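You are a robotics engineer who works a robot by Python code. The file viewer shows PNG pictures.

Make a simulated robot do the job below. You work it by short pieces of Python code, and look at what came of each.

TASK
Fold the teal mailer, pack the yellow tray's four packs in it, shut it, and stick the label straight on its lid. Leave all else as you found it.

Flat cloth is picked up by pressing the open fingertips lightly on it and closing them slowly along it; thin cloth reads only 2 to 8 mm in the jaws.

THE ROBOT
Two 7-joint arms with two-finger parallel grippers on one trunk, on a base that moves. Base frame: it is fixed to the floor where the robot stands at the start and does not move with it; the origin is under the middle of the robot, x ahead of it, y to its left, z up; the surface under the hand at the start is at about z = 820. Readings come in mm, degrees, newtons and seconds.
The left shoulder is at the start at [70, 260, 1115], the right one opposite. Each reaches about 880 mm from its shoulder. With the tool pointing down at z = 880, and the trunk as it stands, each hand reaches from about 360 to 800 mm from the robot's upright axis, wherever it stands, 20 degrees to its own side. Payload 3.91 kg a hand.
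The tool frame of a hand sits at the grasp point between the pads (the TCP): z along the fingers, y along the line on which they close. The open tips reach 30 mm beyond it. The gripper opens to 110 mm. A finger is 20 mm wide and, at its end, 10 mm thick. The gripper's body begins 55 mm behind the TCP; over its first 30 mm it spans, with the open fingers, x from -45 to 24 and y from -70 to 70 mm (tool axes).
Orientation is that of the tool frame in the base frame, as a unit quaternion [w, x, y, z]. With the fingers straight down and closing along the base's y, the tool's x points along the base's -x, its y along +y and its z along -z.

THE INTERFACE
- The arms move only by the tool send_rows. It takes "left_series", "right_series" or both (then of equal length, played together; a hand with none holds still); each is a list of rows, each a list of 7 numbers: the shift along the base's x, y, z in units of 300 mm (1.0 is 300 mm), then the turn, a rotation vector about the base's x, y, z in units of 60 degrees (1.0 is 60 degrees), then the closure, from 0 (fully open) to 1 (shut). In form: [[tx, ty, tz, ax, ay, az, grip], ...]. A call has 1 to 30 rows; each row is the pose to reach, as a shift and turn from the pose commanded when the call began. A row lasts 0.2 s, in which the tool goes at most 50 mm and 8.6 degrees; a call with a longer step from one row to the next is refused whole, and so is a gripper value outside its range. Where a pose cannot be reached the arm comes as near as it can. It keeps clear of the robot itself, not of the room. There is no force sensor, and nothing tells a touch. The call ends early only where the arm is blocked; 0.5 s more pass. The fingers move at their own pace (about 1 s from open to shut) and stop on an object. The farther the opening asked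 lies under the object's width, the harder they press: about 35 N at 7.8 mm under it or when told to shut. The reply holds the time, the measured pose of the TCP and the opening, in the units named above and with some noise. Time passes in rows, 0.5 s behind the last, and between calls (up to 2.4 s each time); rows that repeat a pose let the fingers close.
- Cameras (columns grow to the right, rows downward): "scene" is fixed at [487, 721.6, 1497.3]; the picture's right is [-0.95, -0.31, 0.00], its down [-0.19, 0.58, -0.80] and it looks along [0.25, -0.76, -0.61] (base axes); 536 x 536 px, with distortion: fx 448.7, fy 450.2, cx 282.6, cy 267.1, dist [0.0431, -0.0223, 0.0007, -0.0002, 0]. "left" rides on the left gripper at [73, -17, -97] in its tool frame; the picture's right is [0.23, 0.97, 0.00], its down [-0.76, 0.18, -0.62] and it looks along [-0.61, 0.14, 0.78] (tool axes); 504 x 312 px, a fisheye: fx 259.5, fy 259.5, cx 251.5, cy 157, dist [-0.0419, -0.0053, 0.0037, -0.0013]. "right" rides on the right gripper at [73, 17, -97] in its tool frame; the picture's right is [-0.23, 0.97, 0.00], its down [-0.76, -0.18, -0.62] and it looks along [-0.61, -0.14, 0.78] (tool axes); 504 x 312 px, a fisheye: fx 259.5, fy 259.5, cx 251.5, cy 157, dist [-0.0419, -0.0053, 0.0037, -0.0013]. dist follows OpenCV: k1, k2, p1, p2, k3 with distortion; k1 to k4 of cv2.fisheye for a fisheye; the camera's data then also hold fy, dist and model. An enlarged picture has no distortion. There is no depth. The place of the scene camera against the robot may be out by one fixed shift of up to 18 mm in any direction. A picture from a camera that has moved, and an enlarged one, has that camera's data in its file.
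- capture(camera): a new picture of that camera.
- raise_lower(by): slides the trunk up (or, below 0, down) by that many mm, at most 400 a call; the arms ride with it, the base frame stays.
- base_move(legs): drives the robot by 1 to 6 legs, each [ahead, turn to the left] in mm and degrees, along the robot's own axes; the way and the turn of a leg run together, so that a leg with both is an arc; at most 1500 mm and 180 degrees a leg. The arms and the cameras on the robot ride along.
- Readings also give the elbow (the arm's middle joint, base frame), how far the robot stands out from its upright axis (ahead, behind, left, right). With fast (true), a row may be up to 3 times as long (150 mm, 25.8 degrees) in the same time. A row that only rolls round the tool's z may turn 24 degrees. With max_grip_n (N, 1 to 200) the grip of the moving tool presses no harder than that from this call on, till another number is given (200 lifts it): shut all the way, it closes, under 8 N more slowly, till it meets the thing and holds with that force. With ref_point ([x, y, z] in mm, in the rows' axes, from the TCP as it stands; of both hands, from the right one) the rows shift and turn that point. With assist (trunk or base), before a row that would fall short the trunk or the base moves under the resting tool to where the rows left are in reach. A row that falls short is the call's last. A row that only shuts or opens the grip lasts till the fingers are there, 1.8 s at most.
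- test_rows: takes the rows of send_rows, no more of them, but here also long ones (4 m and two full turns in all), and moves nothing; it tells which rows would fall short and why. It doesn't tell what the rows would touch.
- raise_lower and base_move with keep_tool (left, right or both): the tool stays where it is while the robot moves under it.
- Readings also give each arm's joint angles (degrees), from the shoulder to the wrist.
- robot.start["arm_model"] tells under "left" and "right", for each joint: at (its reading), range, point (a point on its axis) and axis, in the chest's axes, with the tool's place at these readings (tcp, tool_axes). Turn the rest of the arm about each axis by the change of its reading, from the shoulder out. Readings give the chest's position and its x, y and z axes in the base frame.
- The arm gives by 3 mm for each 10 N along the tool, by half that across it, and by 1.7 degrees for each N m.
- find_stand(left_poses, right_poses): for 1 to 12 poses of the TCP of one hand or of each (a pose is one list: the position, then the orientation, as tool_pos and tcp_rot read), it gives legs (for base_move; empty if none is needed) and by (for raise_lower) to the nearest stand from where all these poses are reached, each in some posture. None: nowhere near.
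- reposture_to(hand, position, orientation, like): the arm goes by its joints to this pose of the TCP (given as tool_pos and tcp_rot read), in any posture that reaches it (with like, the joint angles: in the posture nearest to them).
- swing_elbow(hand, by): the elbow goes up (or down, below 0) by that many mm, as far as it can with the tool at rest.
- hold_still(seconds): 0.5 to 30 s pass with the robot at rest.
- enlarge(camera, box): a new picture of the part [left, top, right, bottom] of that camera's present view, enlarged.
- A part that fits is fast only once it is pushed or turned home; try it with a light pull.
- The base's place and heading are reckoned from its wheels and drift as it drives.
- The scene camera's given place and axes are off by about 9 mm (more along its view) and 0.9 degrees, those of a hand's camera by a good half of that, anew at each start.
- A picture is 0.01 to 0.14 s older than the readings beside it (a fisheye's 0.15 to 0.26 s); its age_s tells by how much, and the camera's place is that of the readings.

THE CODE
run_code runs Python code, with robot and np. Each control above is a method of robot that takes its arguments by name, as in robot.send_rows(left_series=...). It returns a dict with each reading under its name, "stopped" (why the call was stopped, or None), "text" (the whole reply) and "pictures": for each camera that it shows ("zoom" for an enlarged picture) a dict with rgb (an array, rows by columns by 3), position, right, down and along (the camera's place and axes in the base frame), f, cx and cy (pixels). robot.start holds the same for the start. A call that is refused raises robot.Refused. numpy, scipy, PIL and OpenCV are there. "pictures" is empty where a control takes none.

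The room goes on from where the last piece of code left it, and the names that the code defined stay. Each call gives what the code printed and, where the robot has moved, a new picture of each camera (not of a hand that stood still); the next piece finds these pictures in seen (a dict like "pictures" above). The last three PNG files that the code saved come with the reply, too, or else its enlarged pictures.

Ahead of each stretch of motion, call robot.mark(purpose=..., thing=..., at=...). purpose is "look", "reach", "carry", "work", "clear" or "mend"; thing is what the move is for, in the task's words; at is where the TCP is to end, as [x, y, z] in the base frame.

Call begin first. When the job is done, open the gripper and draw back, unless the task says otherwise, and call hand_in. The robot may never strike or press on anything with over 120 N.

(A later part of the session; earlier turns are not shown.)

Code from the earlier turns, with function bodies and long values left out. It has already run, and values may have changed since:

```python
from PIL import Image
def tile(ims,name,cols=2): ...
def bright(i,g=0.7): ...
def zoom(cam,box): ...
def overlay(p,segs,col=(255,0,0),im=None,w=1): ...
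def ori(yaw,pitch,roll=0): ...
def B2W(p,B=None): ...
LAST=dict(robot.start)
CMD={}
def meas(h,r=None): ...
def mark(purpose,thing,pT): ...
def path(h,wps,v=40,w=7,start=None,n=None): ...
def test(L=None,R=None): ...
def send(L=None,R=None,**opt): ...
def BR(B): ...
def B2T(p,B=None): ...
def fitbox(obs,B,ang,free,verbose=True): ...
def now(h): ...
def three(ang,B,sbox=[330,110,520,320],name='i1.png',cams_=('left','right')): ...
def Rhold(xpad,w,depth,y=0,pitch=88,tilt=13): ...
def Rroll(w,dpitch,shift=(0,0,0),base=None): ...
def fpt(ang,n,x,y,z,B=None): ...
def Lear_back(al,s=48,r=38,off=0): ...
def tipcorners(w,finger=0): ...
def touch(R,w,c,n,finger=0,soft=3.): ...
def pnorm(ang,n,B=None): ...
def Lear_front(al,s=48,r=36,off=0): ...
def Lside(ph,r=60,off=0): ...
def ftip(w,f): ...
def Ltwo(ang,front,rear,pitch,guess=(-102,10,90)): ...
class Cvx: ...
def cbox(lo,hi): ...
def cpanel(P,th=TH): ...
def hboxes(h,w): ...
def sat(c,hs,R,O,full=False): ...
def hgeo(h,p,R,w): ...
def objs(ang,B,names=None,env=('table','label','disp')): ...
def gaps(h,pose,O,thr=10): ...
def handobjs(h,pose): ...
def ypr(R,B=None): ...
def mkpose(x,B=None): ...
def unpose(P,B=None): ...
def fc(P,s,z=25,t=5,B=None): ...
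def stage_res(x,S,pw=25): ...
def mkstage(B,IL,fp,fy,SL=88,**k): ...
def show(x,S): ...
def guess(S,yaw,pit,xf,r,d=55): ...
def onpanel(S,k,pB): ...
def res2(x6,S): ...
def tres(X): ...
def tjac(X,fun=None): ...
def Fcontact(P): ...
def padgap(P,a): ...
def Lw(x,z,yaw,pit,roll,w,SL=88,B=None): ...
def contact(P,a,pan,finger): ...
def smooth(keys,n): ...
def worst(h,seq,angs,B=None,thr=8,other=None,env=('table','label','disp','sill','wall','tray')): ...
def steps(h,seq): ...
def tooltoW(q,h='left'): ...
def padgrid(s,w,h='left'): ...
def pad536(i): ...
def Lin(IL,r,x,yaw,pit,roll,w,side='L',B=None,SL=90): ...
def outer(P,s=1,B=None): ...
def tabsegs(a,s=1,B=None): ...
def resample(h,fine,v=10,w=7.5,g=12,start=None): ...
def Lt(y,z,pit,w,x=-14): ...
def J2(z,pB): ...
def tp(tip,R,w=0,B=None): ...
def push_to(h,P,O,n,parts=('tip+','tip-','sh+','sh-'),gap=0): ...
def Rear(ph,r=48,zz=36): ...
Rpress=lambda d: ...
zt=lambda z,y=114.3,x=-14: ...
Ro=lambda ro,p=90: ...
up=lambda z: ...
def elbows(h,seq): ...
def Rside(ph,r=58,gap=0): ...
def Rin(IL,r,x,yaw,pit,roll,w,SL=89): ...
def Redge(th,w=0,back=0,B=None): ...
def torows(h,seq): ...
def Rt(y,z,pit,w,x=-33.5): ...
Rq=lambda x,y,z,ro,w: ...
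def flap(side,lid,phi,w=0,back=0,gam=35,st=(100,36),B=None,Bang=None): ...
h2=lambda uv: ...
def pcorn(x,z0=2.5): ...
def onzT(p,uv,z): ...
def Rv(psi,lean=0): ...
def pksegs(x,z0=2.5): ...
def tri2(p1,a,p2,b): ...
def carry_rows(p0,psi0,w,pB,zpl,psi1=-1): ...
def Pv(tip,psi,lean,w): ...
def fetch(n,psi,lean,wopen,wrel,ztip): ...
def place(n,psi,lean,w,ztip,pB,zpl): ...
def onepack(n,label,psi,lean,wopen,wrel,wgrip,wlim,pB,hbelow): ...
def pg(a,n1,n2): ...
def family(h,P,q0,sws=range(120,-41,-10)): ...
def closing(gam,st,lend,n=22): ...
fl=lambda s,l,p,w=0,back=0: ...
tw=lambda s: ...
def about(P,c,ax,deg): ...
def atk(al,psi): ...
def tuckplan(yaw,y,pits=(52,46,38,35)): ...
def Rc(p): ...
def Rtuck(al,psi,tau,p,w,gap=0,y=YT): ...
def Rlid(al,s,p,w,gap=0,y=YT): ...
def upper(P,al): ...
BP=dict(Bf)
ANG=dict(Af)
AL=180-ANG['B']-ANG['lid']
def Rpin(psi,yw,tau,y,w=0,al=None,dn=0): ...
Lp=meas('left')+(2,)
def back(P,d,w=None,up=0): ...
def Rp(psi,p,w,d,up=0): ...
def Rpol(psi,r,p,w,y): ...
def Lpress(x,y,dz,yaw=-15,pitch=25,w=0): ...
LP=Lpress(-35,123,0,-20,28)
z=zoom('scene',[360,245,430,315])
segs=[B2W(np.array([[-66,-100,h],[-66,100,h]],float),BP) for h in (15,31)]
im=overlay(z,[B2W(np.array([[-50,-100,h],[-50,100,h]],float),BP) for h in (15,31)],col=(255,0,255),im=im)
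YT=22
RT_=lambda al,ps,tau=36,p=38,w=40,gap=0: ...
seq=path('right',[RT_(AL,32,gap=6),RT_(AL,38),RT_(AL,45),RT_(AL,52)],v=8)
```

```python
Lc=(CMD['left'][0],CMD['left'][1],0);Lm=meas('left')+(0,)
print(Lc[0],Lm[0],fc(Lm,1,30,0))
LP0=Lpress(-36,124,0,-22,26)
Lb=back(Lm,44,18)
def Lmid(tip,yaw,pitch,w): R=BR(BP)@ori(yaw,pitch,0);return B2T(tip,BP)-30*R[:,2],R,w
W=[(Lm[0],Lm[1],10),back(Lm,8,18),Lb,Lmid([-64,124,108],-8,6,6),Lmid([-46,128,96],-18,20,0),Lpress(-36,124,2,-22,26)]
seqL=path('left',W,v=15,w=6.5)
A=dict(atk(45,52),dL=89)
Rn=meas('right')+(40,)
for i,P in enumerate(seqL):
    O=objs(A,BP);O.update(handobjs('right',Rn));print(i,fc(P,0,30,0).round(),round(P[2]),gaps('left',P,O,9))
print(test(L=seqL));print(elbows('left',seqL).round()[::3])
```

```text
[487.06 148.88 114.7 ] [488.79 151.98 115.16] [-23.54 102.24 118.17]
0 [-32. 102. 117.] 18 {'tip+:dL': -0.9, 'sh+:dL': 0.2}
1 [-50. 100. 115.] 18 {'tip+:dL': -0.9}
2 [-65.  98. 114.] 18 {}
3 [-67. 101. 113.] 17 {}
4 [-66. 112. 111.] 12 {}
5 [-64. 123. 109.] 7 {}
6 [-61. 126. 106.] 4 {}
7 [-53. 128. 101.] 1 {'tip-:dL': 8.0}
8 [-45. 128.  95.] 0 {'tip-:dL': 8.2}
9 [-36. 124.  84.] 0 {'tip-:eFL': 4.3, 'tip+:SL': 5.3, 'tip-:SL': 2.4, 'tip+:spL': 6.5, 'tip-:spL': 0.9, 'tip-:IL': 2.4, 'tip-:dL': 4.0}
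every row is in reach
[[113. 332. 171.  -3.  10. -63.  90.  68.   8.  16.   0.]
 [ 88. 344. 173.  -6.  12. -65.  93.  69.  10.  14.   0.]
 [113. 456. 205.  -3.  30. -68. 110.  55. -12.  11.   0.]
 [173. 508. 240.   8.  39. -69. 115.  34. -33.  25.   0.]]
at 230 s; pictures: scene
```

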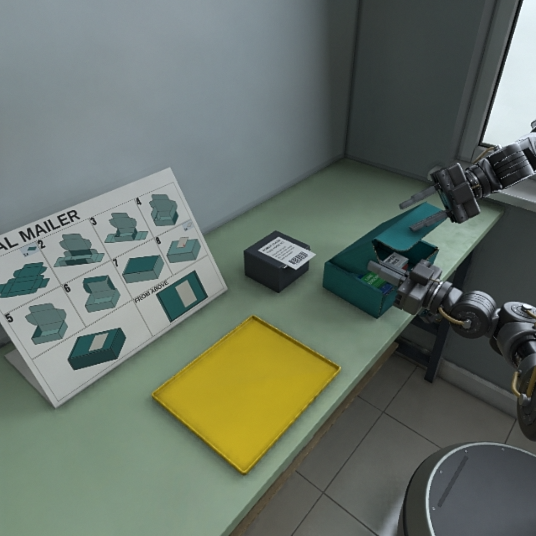

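```python
sh=lambda P,d:(P[0]+BR(BP)@np.array(d,float),P[1],P[2])
L0=(CMD['left'][0],CMD['left'][1],18)
W=[sh(back(Lm,14,18),[0,2,0]),sh(back(Lm,44,18),[0,5,0]),Lmid([-64,124,108],-8,6,6),Lmid([-48,127,98],-18,20,0),Lpress(-37,124,7,-22,26)]
seqL=path('left',W,v=14,w=6.5,start=L0)
Rr=RT_(45,54);seqR=path('right',[Rr],n=4)
steps('left',[L0]+seqL);worst('left',seqL,A,other=[Rn],thr=8)
mark('clear','left dust flap of the teal mailer',seqL[2][0]);r=send(L=[L0])
mark('reach','left wall of the teal mailer',seqL[-1][0]);r=send(L=seqL,R=seqR)
PP=three(dict(atk(45,52),dL=89),BP,sbox=[300,150,470,320])
print(contact(meas('right')+(LAST['right_width'],),atk(45,52),'tuck',1),fc(meas('left')+(0,),0,30,0))
```

```text
max step 16.9 7.8
left 10 rows {'tip+:dL': (1.2, 0), 'sh+:dL': (6.7, 0), 'tip-:dL': (4.0, 9), 'tip+:SL': (7.6, 9), 'tip-:SL': (7.4, 9), 'tip+:spL': (7.4, 9), 'tip-:spL': (5.9, 9), 'tip-:IL': (7.4, 9), 'sh-:dL': (7.0, 9)}
t 230.6 stopped None chest [ 47.3  34.2 548.5] -0.6
 l tcp [488.1 152.1 115.9] w 18.3 el [119. 333. 172.] q [-2, 10, -62, 90, 68, 7, 16] dev [1.  3.2 1.2] [0.  0.4 0.1]
t 233.1 stopped None chest [ 47.   34.5 548.5] -0.6
 l tcp [481.8 188.7 102.2] w 0.0 el [170. 507. 240.] q [6, 39, -66, 116, 33, -34, 24] dev [ 0.6  1.9 -0.1] [0.4 0.3 0.1]
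 r tcp [469.3  60.2 211.8] w 39.5 el [ 343. -387.  292.] q [42, 29, -90, 122, 10, -45, -13] dev [-0.9  0.4 -0.2] [-0.2  0.4  0.5]
[329.71  22.28  -0.82] [-36.54 126.04  88.8 ]
at 233 s; pictures: scene, right, left, i1.png
```

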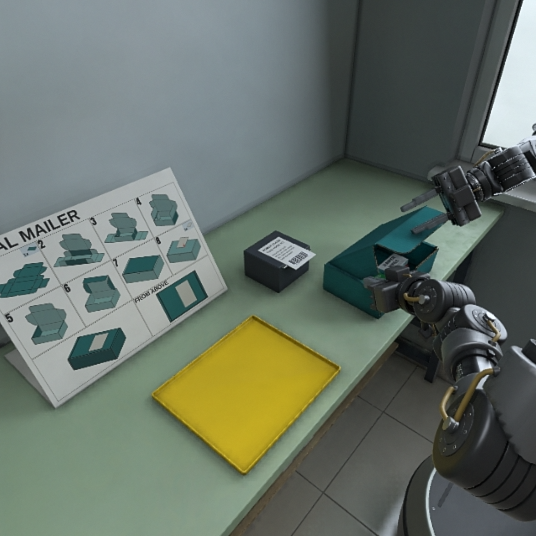

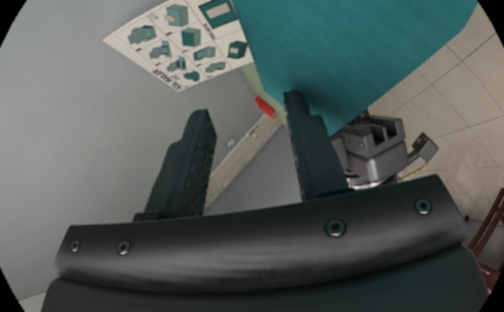

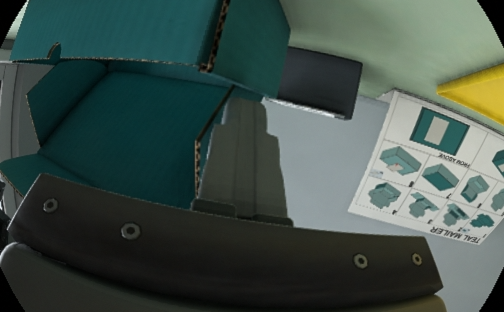

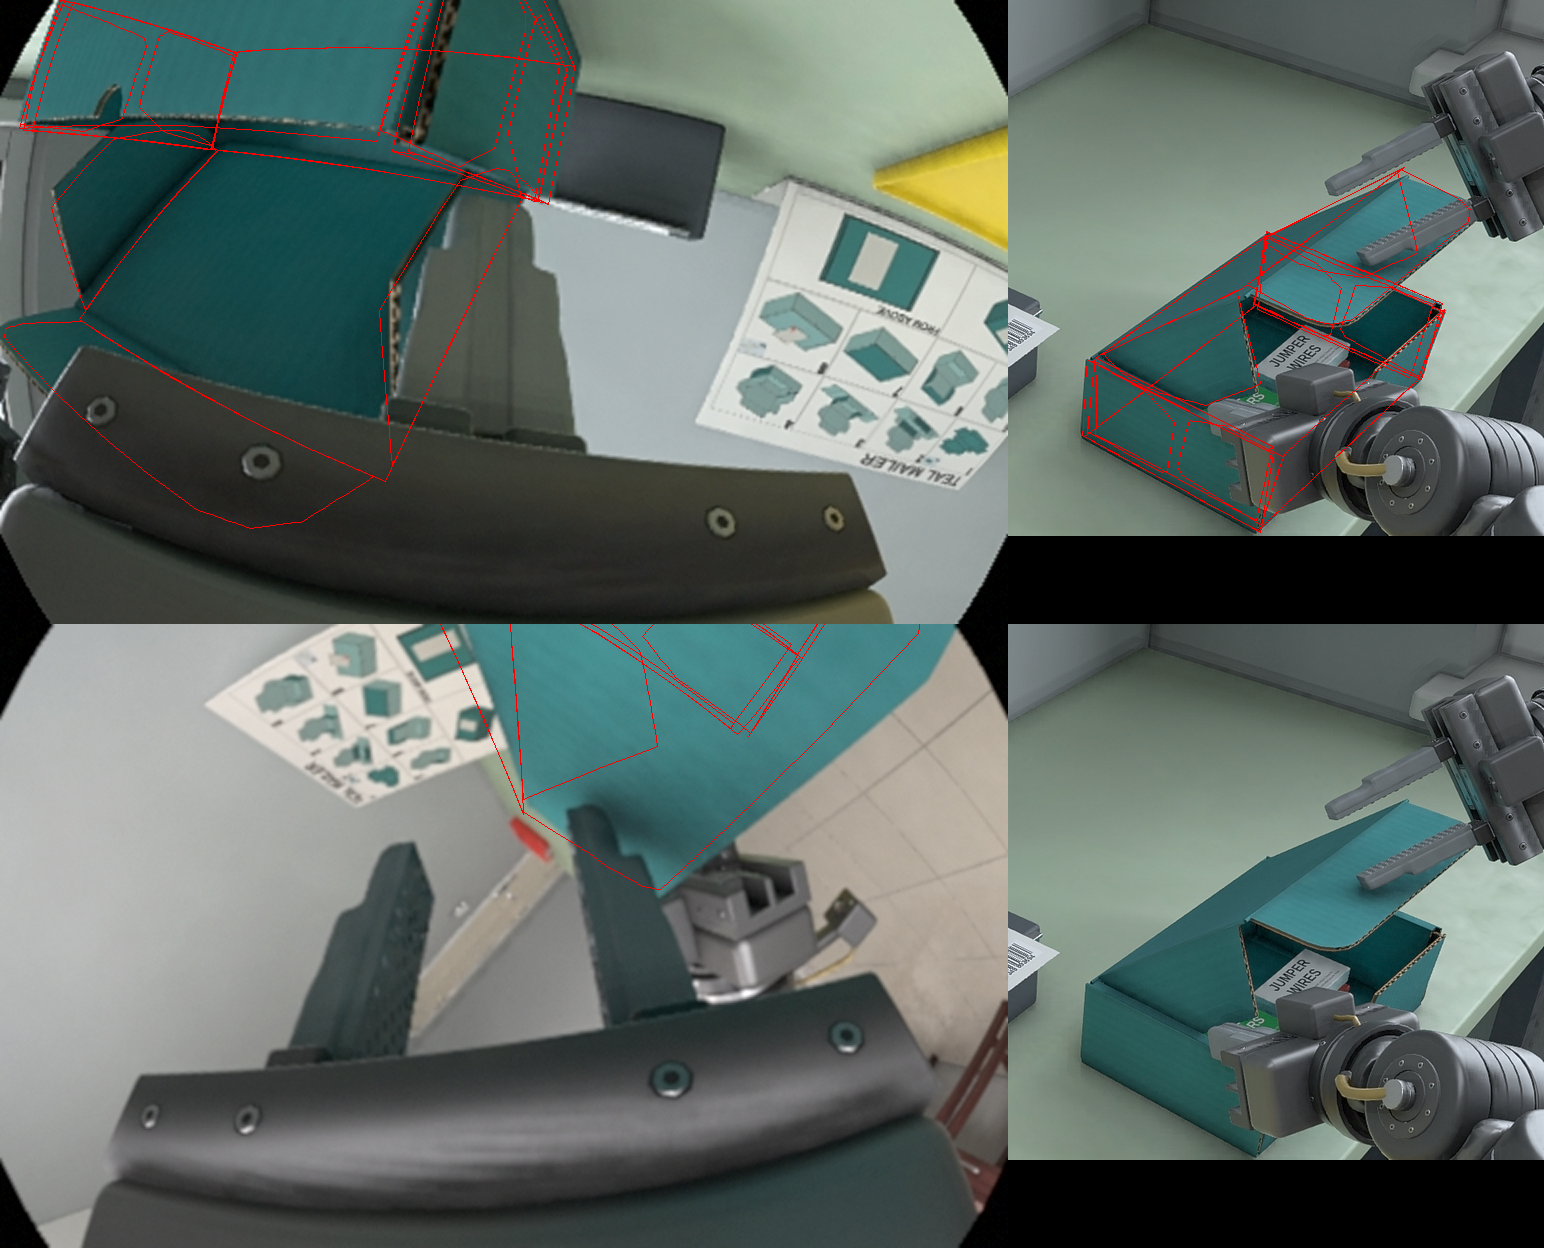

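```python
zl=zoom('left',[0,0,170,170]);zl2=zoom('left',[150,10,320,180]);zs=zoom('scene',[370,195,450,275])
ims=[]
for z in (zl,zl2,zs):
    I=Image.fromarray(bright(z['rgb'],.7));print(I.size);ims.append(np.array(I))
tile(ims,'i1.png',3)
```

```text
(504, 504)
(504, 504)
(536, 536)
at 233 s; pictures: i1.png
```

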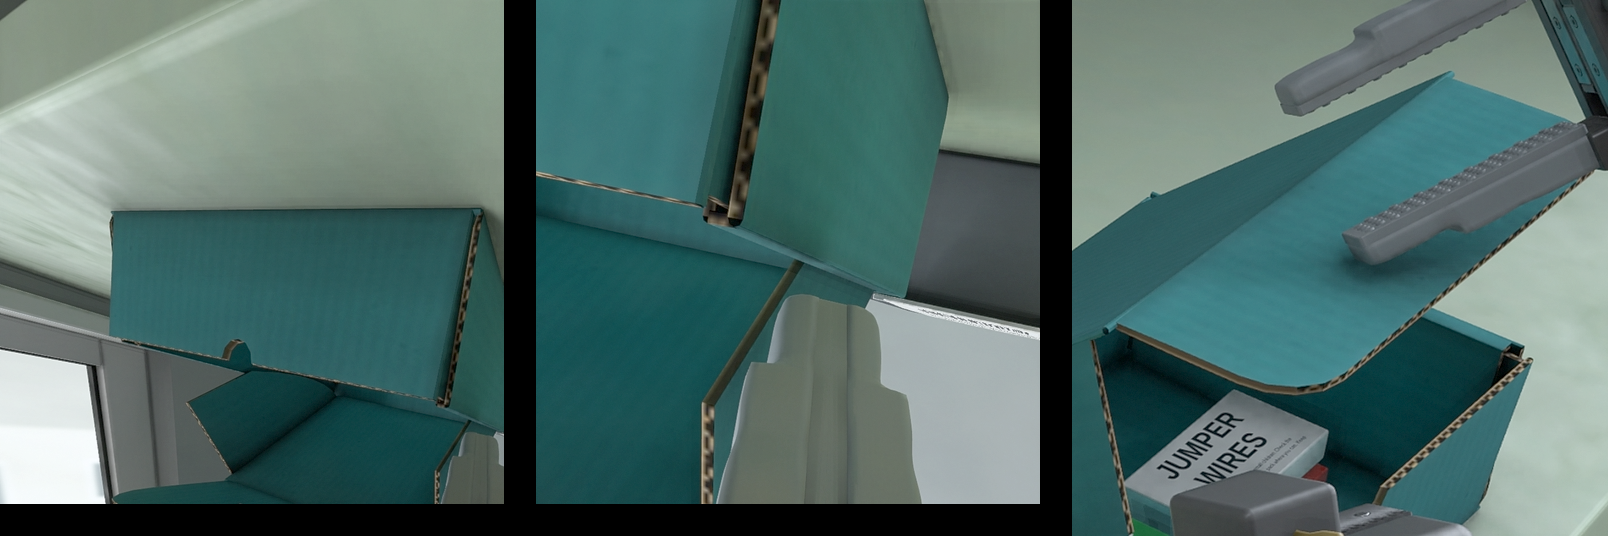

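```python
S_=PP['scene']
obs=[(zl,'dR',(264,-168.5,0),(187,403)),(zl,'dR',(286,-106.5,0),(232,474)),(zl,'F',(-146,-114,-1.5),(110,336)),(zl,'SR',(-77,-117.3,0),(112,212)),(zl,'SL',(-77,117.3,0),(479,210)),
(zl2,'dL',(264,168.5,0),(708-536,403)),(zl2,'SL',(-77,188.5,0),(735-536,218)),(zl2,'SL',(77,188.5,-1.5),(906-536,294)),(zl2,'SL',(77,117.3,-1.5),(949-536,96)),
(zs,'lid',(292.5,-106.5,0),(1450-1072,74)),(zs,'lid',(292.5,106.5,0),(1107-1072,330)),(zs,'lid',(146,-106.5,0),(1154-1072,195)),(zs,'F',(-146,-114,0),(1529-1072,361)),(zs,'tuck',(357,80,0),(1338-1072,387)),(zs,'tuck',(337,102,0),(1237-1072,380)),
(S_,'SL',(77,117.3,-1.5),(73,436)),(S_,'SL',(-77,117.3,-1.5),(249,532))]
Bf,Af=fitbox(obs,BP,dict(atk(43,46),dL=89),['u','v','a','B','lid','tuck','dL','dR','F'])
print(180-Af['B']-Af['lid'])
old=BP;BP=Bf;print(contact(meas('right')+(LAST['right_width'],),Af,'tuck',1),fc(meas('left')+(0,),0,30,0));BP=old
```

```text
{'u': 538.2, 'v': 51.6, 'a': -2.6, 'B': 88.4, 'lid': 50.0, 'tuck': 43.0, 'dL': 88.2, 'dR': 86.0, 'F': 85.5} res [1.3 3.  3.5 3.7 2.5 0.4 2.7 4.9 5.4 1.4 1.4 7.2 0.6 0.8 2.4 0.4 1.6]
41.592644497481416
[326.71  20.71  -3.43] [-37.45 124.77  88.8 ]
at 233 s; pictures: none, as the robot has not moved
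```

```python
BP=dict(o=np.array([538.4,51.3,0.]),a=-2.3);ANG=dict(ANG,B=89.8,dL=88.5,dR=88,F=85);ANG=atk(42,44)
print(contact(meas('right')+(40,),ANG,'tuck',1))
Lc=now('left')[0];seqL=[(Lc[0]+BR(BP)@[0,-1*f,-14*f],Lc[1],0) for f in (.4,.7,.9,1)]
K=smooth([(0,42,46,36,38,40),(2,41,60,36,38,40),(4,39.5,77,36,38,44),(6,37,93,35,38,44),(7.5,34,100,35,38,44),(9,30.5,102,35,38,44)],45)
fine=[RT_(*k) for k in K];seqR,idx=resample('right',fine,v=7)
angs=[atk(K[i][0],K[i][1]) for i in idx]
worst('right',seqR,angs,other=[seqL[-1]],thr=10);worst('left',[seqL[-1]]*len(angs),angs,thr=6);print(len(seqR),test(R=seqR))
mark('work','left wall of the teal mailer',seqL[-1][0]);r=send(L=seqL)
print(fc(meas('left')+(0,),0,30,0))
```

```text
[325.91  21.31  -2.78]
right 10 rows {'tip+:tuck': (-0.5, 9), 'sh+:tuck': (6.8, 0), 'tip-:lid': (8.6, 9)}
left 10 rows {'tip-:eFL': (-2.1, 0), 'sh-:eFL': (5.7, 0), 'tip+:SL': (1.9, 0), 'tip-:SL': (-6.6, 0), 'sh-:SL': (3.0, 0), 'tip+:spL': (3.1, 0), 'tip-:spL': (-6.0, 0), 'sh-:spL': (1.5, 0), 'tip-:IL': (-1.1, 0), 'sh-:IL': (3.0, 0), 'tip-:dL': (1.6, 3), 'sh-:dL': (3.3, 6)}
10 every row is in reach
t 234.2 stopped None chest [ 45.   33.9 550.4] -0.6
 l tcp [481.6 189.3  92.2] w 0.0 el [173. 508. 244.] q [7, 39, -68, 113, 34, -31, 26] dev [0.5 3.5 3.9] [0.1 0.1 0.2]
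[-37.16 125.79  78.97]
at 234 s; pictures: scene, left
```

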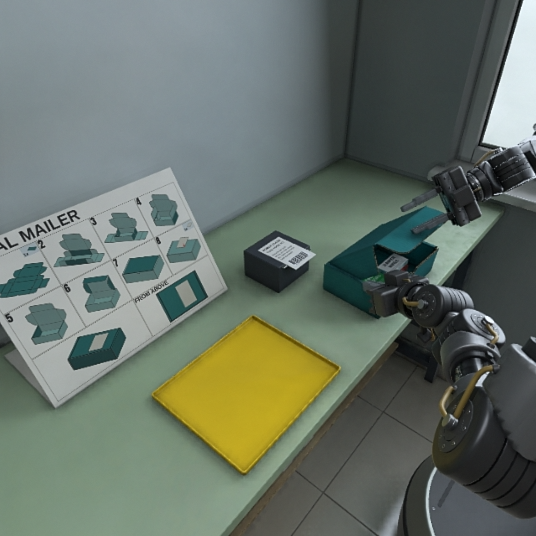

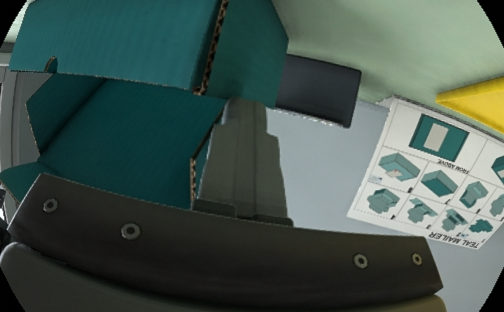

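```python
z1=zoom('left',[180,50,300,170]);z2=zoom('scene',[345,250,405,310])
tile([bright(z1['rgb'],.7),bright(z2['rgb'],.7)],'i1.png')
```

```text
at 234 s; pictures: i1.png
```

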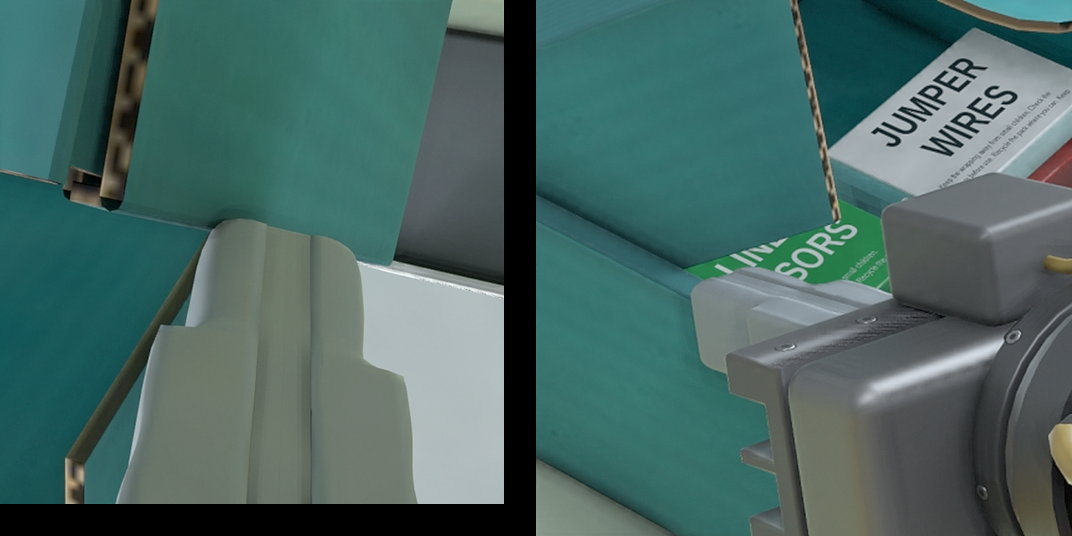

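```python
Lc=now('left')[0];seqL=[sh(Lc,d) for d in ([0,-.5,7],[0,-3.8,9],[0,-3.8,5],[0,-3.8,0],[0,-3.8,-1.5])]
mark('mend','left wall of the teal mailer',seqL[-1][0]);r=send(L=seqL)
print(fc(meas('left')+(0,),0,30,0))
z1=zoom('left',[180,50,300,170]);z2=zoom('scene',[345,250,405,310])
tile([bright(z1['rgb'],.7),bright(z2['rgb'],.7)],'i1.png')
```

```text
t 235.5 stopped None chest [ 45.2  34.1 550.4] -0.6
 l tcp [482.8 183.3  92.2] w 0.0 el [172. 504. 238.] q [7, 38, -68, 113, 34, -31, 25] dev [1.8 1.3 5.4] [-0.2 -0.3  0. ]
[-35.73 119.68  79.2 ]
at 235 s; pictures: scene, left, i1.png
```

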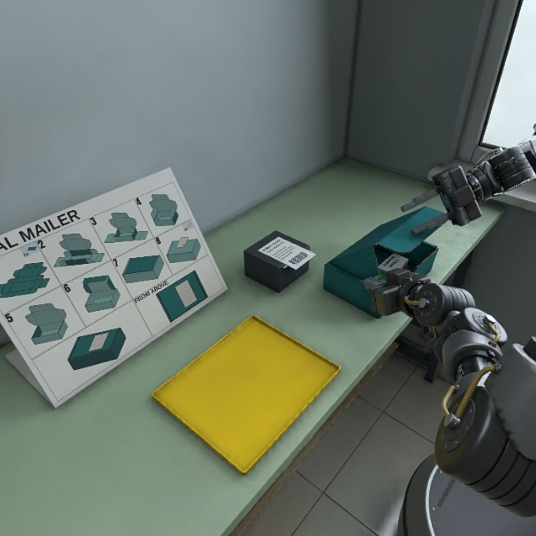

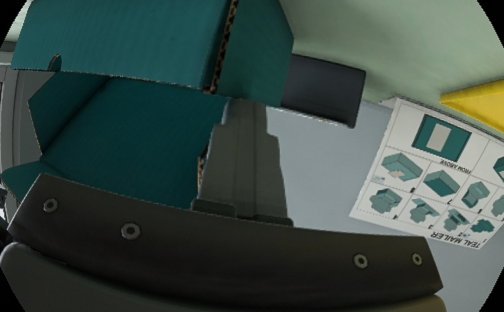

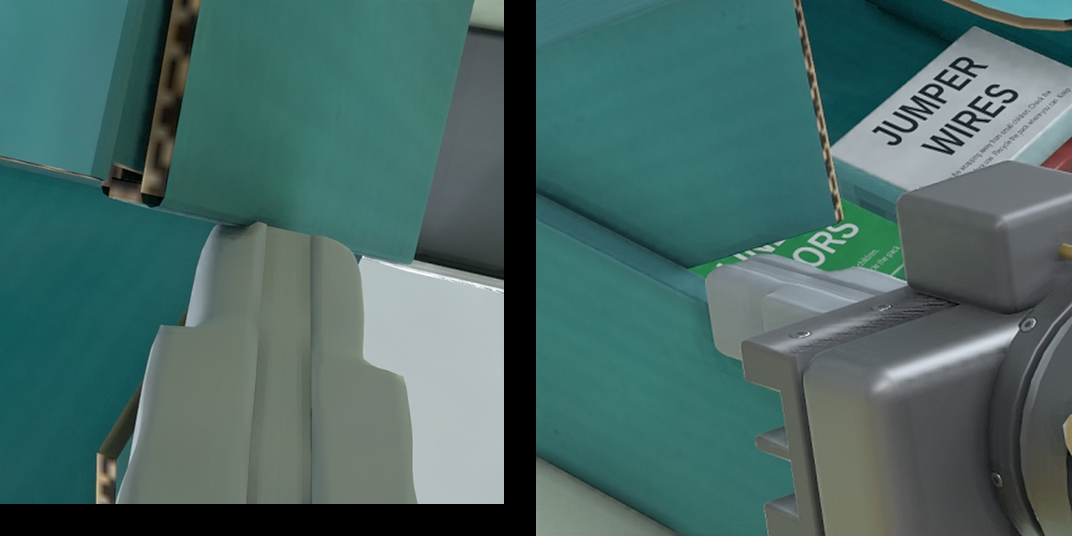

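```python
Lm=meas('left')+(0,);ax=BR(BP)[:,0];c=B2T([-40,118,73],BP)
for d in (0,-8,-12):
    P=about(Lm,c,ax,d);print(d,[{k:v for k,v in gaps('left',P,objs(atk(al,100),BP,names=['dL','tuck','lid','F']),8).items()} for al in (41,36,30,0)])
print(elbows('left',[about(Lm,c,ax,d) for d in (0,-10)]).round())
```

```text
0 [{'tip-:dL': -0.8, 'sh-:dL': 5.2}, {'tip-:dL': -0.6, 'sh-:dL': 1.4}, {'tip-:dL': -0.3, 'sh-:dL': 2.2}, {'tip-:lid': 4.7, 'tip-:dL': 3.5, 'sh-:dL': 7.2}]
-8 [{'tip-:dL': 1.4, 'sh-:dL': 5.2}, {'tip-:dL': 1.7, 'sh-:dL': 4.6}, {'tip-:dL': 2.0, 'sh-:dL': 4.9}, {'tip-:lid': 5.0, 'tip-:dL': 3.6}]
-12 [{'tip-:dL': 2.5, 'sh-:dL': 6.4}, {'tip-:dL': 2.2, 'sh-:dL': 6.4}, {'tip-:dL': 1.9, 'sh-:dL': 7.0}, {'tip-:lid': 5.0, 'tip-:dL': 3.5}]
[[168. 502. 237.   7.  37. -68. 113.  33. -31.  25.   0.]
 [166. 512. 243.   7.  39. -67. 110.  30. -23.  37.   0.]]
at 235 s; pictures: none, as the robot has not moved
```

```python
Lc=now('left')[0];cc=c+(Lc[0]-Lm[0])
K=smooth([(0,42,46,35,38,40),(2,41.5,60,35,38,40),(4,40.5,77,35,38,44),(6,38,93,35,38,44),(8,33,102,35,38,44)],40)
fine=[RT_(*k) for k in K];seqR,idx=resample('right',fine,v=6.5)
seqL=[sh(about(Lc,cc,ax,-9*f),[0,0,-1*f]) for f in (.3,.7,1)]
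print(len(seqR),test(L=seqL,R=seqR))
mark('work','tuck of the teal mailer',seqR[-1][0]);r=send(L=seqL,R=seqR)
PP=three(atk(33,102),BP,sbox=[300,150,470,320])
print(contact(meas('right')+(LAST['right_width'],),atk(33,102),'tuck',1),fc(meas('left')+(0,),0,30,0))
```

```text
9 every row is in reach
t 237.5 stopped None chest [ 44.3  33.2 549.3] -0.6
 l tcp [481.1 186.8  89.4] w 0.0 el [167. 513. 246.] q [6, 40, -67, 111, 30, -23, 36] dev [0.  2.  5.7] [-0.  -0.5 -0.2]
 r tcp [465.5  59.6 156.3] w 43.5 el [ 322. -386.  274.] q [37, 28, -92, 114, 16, -37, -19] dev [-4.5 -1.2  0.6] [0.1 0.4 0.6]
[328.39  20.76  -6.64] [-37.54 121.19  78.12]
at 238 s; pictures: scene, right, left, i1.png
```

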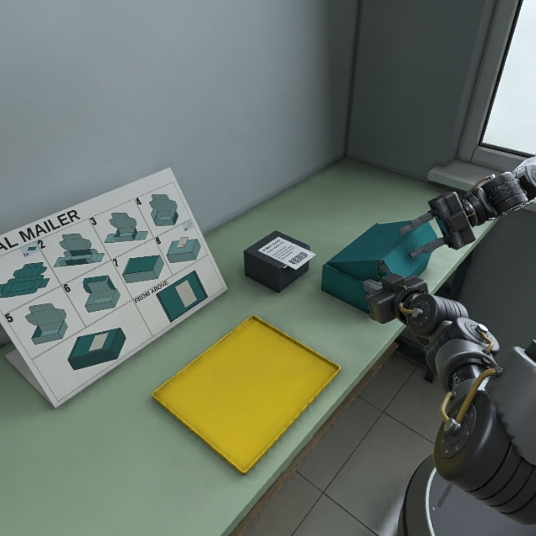

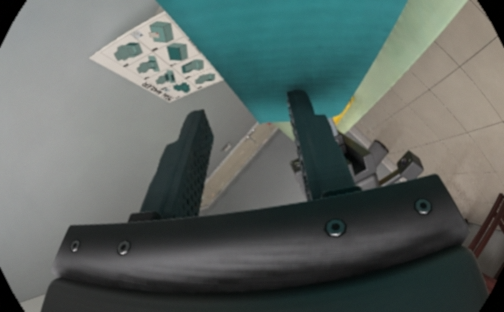

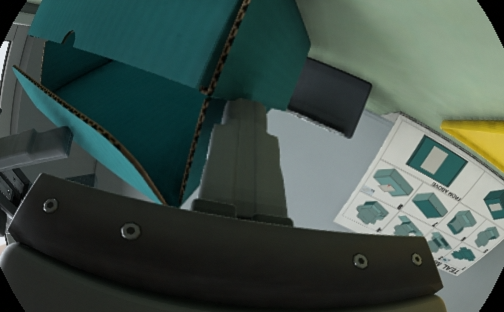

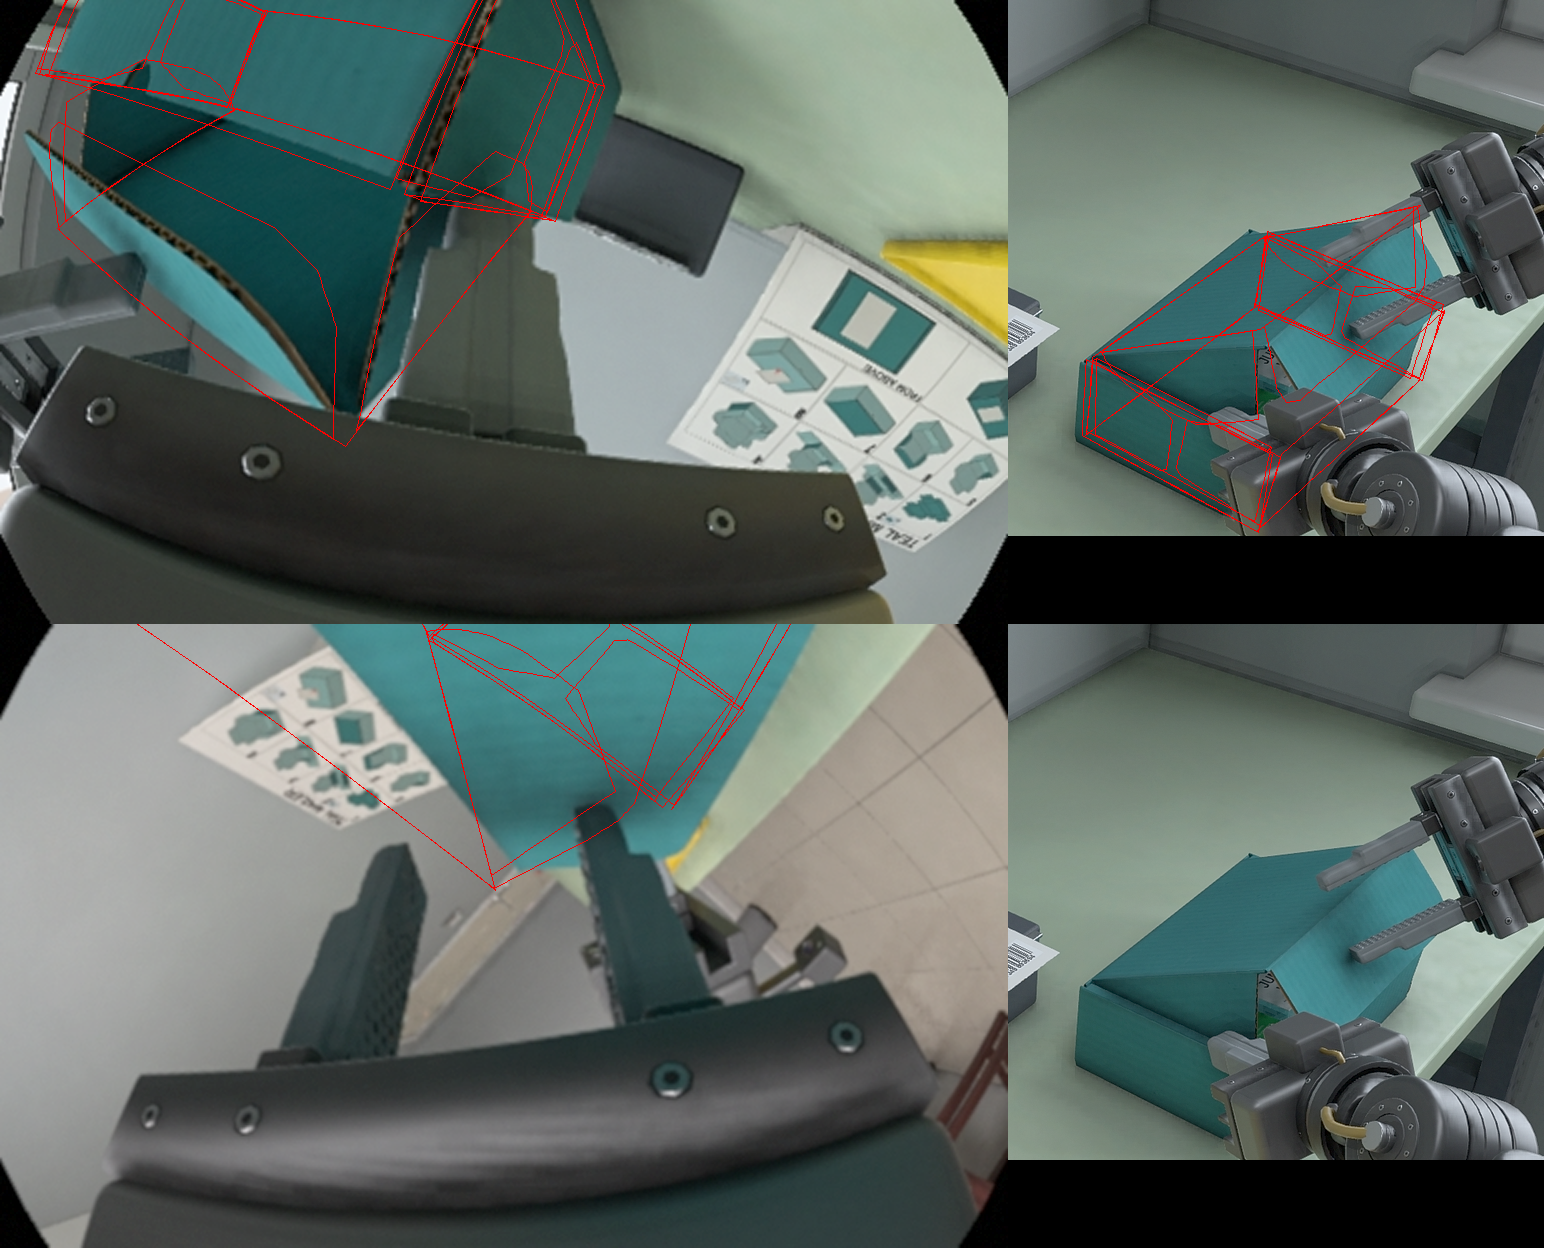

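```python
zl=zoom('left',[0,0,220,220]);zl2=zoom('left',[170,0,340,170]);zs=zoom('scene',[315,200,445,330]);zr=zoom('right',[200,0,400,200])
ims=[bright(z['rgb'],.7) for z in (zl,zl2,zs,zr)]
tile(ims,'i1.png',2)
```

```text
at 238 s; pictures: i1.png
```

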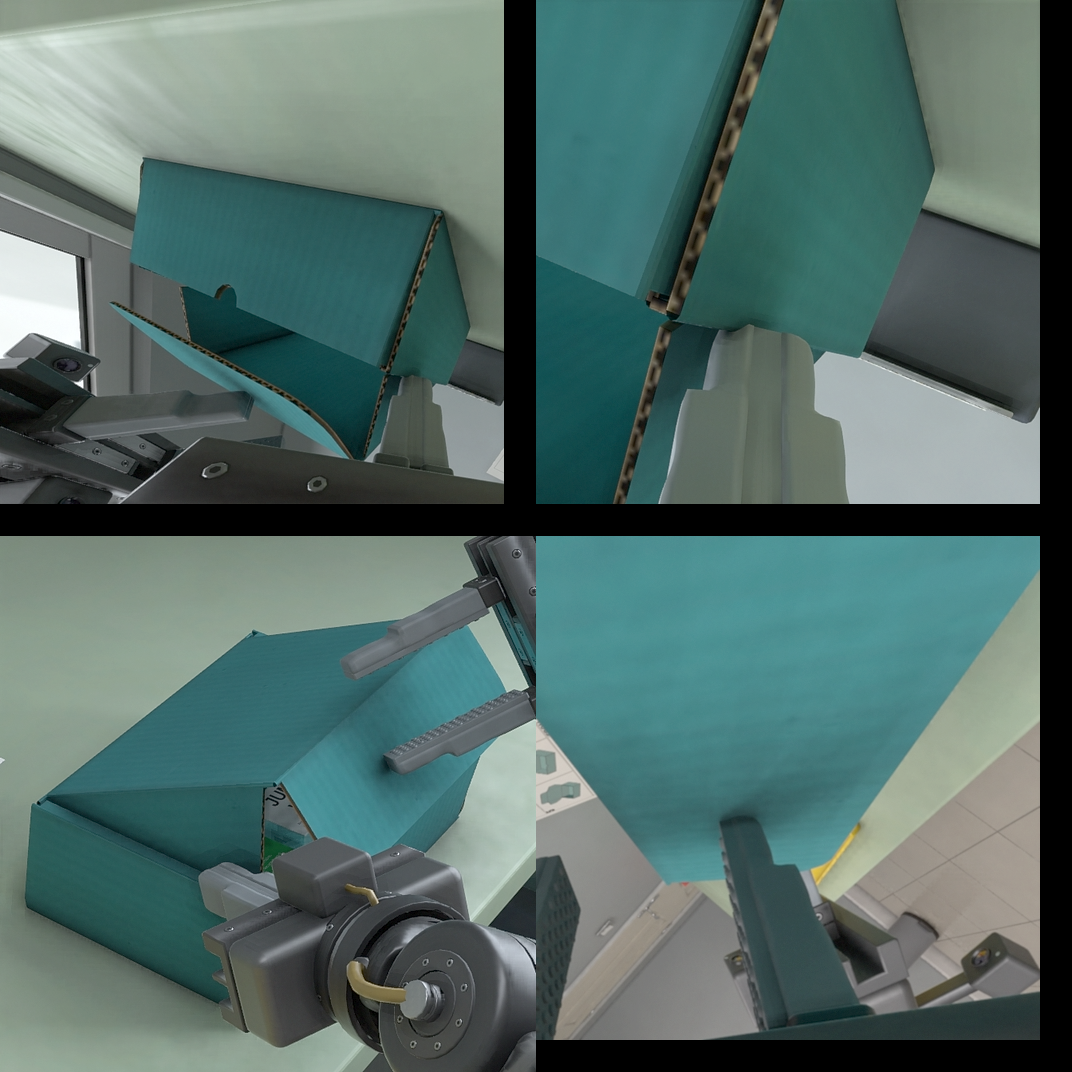

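```python
obs=[(zl,'F',(-146,-114,-1.5),(131,262)),(zl,'SR',(-77,-117.3,0),(145,159)),(zl,'SL',(-77,117.3,0),(439,213)),(zl,'tuck',(357,-80,0),(112,303)),
(zl2,'SL',(-77,188.5,0),(673-536,315)),(zl2,'SL',(77,188.5,-1.5),(860-536,356)),(zl2,'SL',(77,117.3,-1.5),(934-536,172)),
(zs,'lid',(292.5,106.5,0),(276,784-536)),(zs,'B',(146,-114,0),(255,632-536)),(zs,'B',(146,114,0),(40,803-536)),(zs,'SL',(77,117.3,-1.5),(25,905-536)),(zs,'SR',(-77,-117.3,0),(459,818-536)),
(zr,'lid',(292.5,106.5,-1.5),(663-536,882-536))]
Bf,Af=fitbox(obs,BP,atk(30,75),['u','v','a','B','lid','tuck','F'])
print(180-Af['B']-Af['lid'])
old=BP;BP=Bf;print(contact(meas('right')+(LAST['right_width'],),Af,'tuck',1),fc(meas('left')+(0,),0,30,0));BP=old
PP=three(Af,Bf,sbox=[300,170,470,340])
```

```text
{'u': 546.4, 'v': 53.5, 'a': 0.7, 'B': 90.3, 'lid': 61.8, 'tuck': 71.1, 'F': 85.0} res [3.1 3.4 1.7 1.6 2.  2.5 2.3 0.9 2.7 0.5 0.7 0.1 3.8]
27.89873259475435
[324.41  22.23   2.37] [-39.2  120.84  78.12]
at 238 s; pictures: i1.png
```

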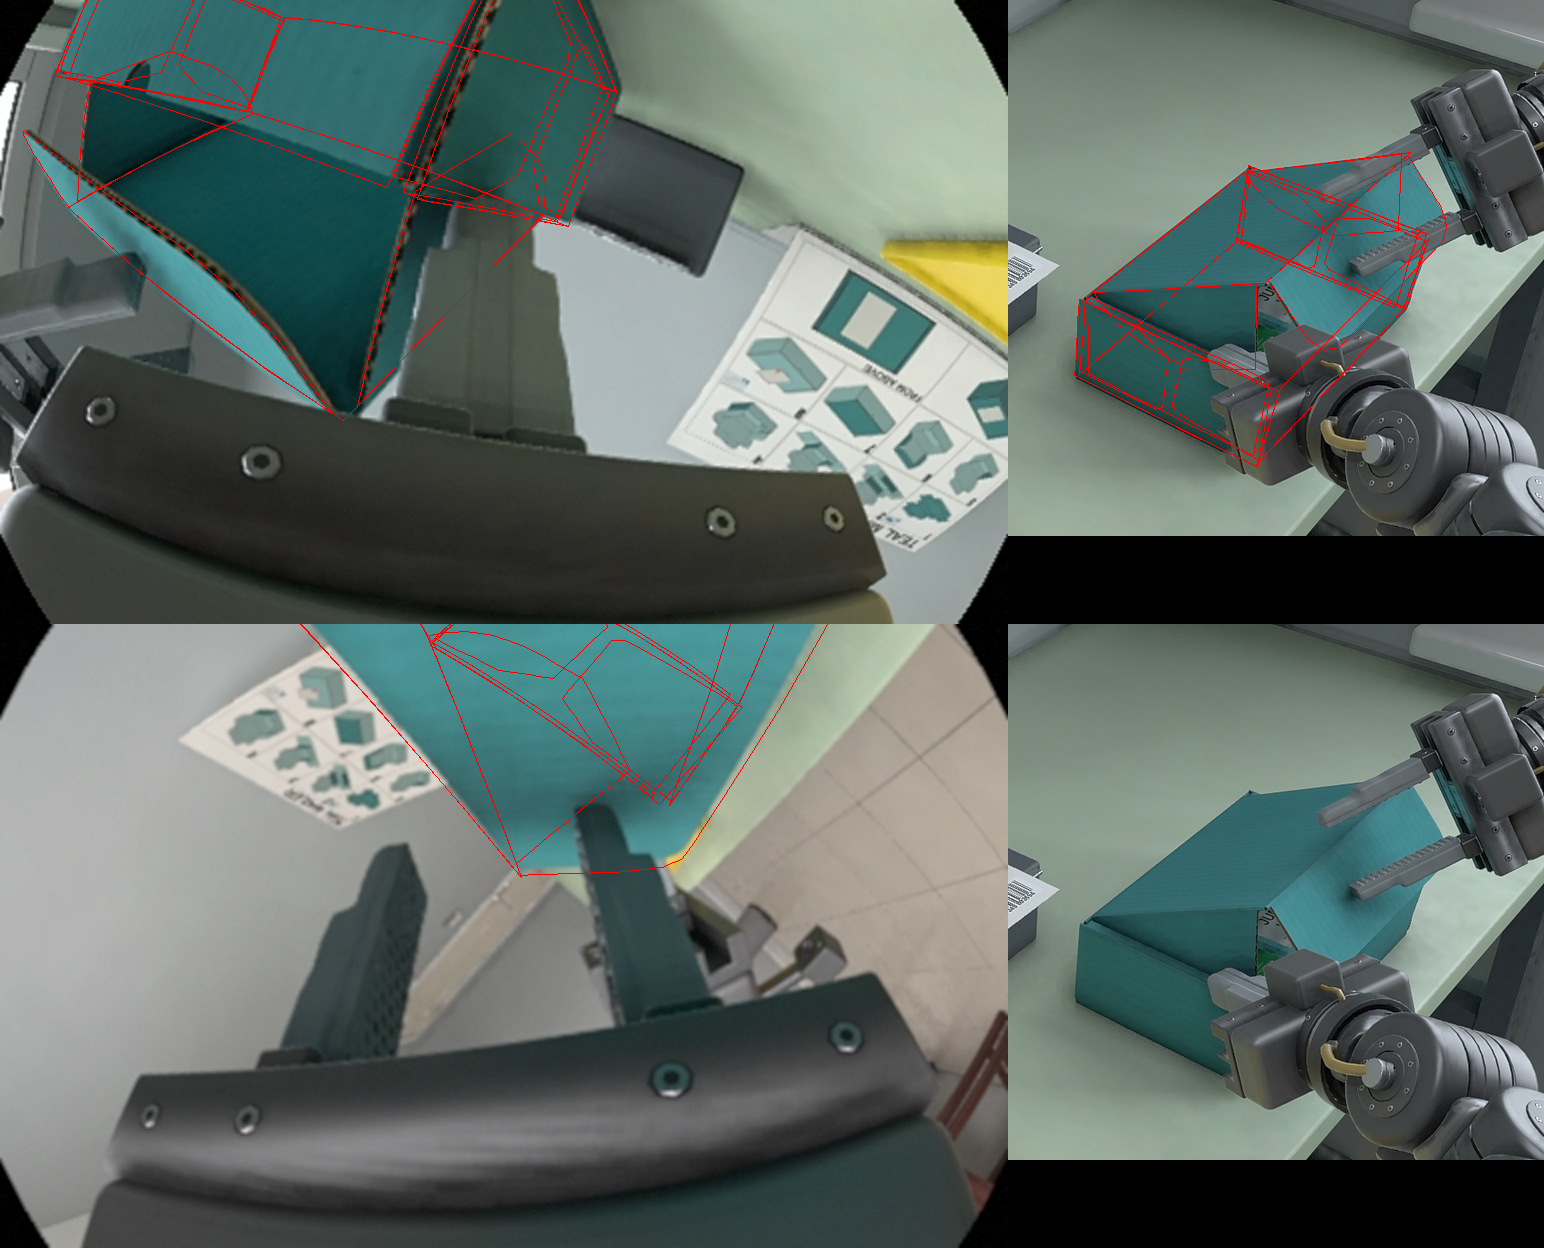

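```python
BP=dict(o=np.array([546.8,53.4,0.]),a=0.7);ANG=dict(ANG,B=90.2);ANG=atk(27.8,72.5)
q=contact(meas('right')+(44,),ANG,'tuck',1);print(q)
TAU=q[0]-292.5;OFF=CMD['right'][0]-RT_(27.8,72.5,TAU,38,44)[0];print(TAU,OFF)
Lc=now('left')[0];seqL=[sh(Lc,[0,0,-7*f]) for f in (.45,.8,1)]
K=smooth([(0,27.8,72.5),(1,29.5,82),(2,30.5,93),(3,30,103)],30)
fine=[RT_(a,ps,TAU,38,44) for a,ps in K];fine=[(P[0]+OFF,P[1],44) for P in fine];seqR,idx=resample('right',fine,v=4)
worst('right',[(P[0]-OFF,P[1],44) for P in seqR],[atk(*K[i]) for i in idx],other=[seqL[-1]],thr=10)
print([P[0].round(1) for P in seqR])
mark('work','left wall of the teal mailer',seqL[-1][0]);r=send(L=seqL)
print(fc(meas('left')+(0,),0,30,0))
```

```text
[324.57  22.38   1.  ]
32.0714203098525 [ 6.19  1.66 -2.81]
right 5 rows {'tip+:tuck': (-0.5, 0)}
[array([472.2,  60.9, 155.6]), array([475.4,  60.9, 154.6]), array([478.4,  60.9, 153. ]), array([480.6,  61. , 150.5]), array([482.6,  61. , 147.8])]
t 238.5 stopped None chest [ 43.   34.3 549.5] -0.6
 l tcp [482.7 187.3  87.3] w 0.0 el [169. 509. 244.] q [6, 40, -67, 110, 31, -22, 36] dev [ 1.5  2.5 10.6] [-0.5 -1.2  0.1]
[-37.84 121.49  76.46]
at 239 s; pictures: scene
```

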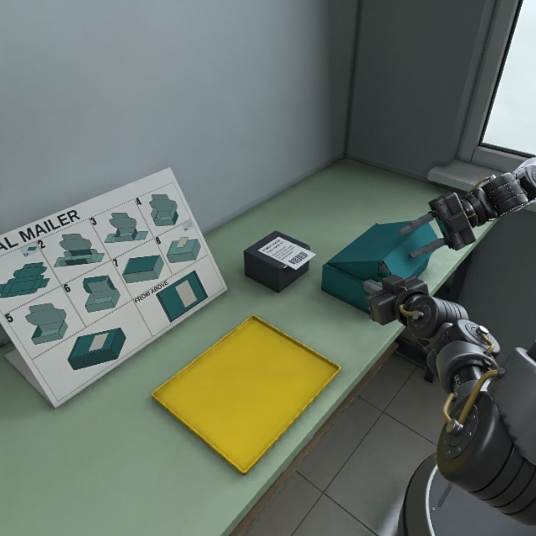

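```python
mark('work','tuck of the teal mailer',seqR[-1][0]);r=send(R=seqR)
PP=three(atk(30,103),BP,sbox=[300,170,470,340])
print(contact(meas('right')+(LAST['right_width'],),atk(30,103),'tuck',1),fc(meas('left')+(0,),0,30,0))
```

```text
t 239.8 stopped None chest [ 43.2  33.9 549.4] -0.6
 r tcp [476.6  61.3 148.9] w 43.6 el [ 331. -383.  280.] q [40, 29, -92, 111, 10, -32, -15] dev [-6.   0.3  1.1] [0.1 0.7 0.6]
[326.14  24.08  -1.72] [-37.5  120.67  77.47]
at 240 s; pictures: scene, right, i1.png
```

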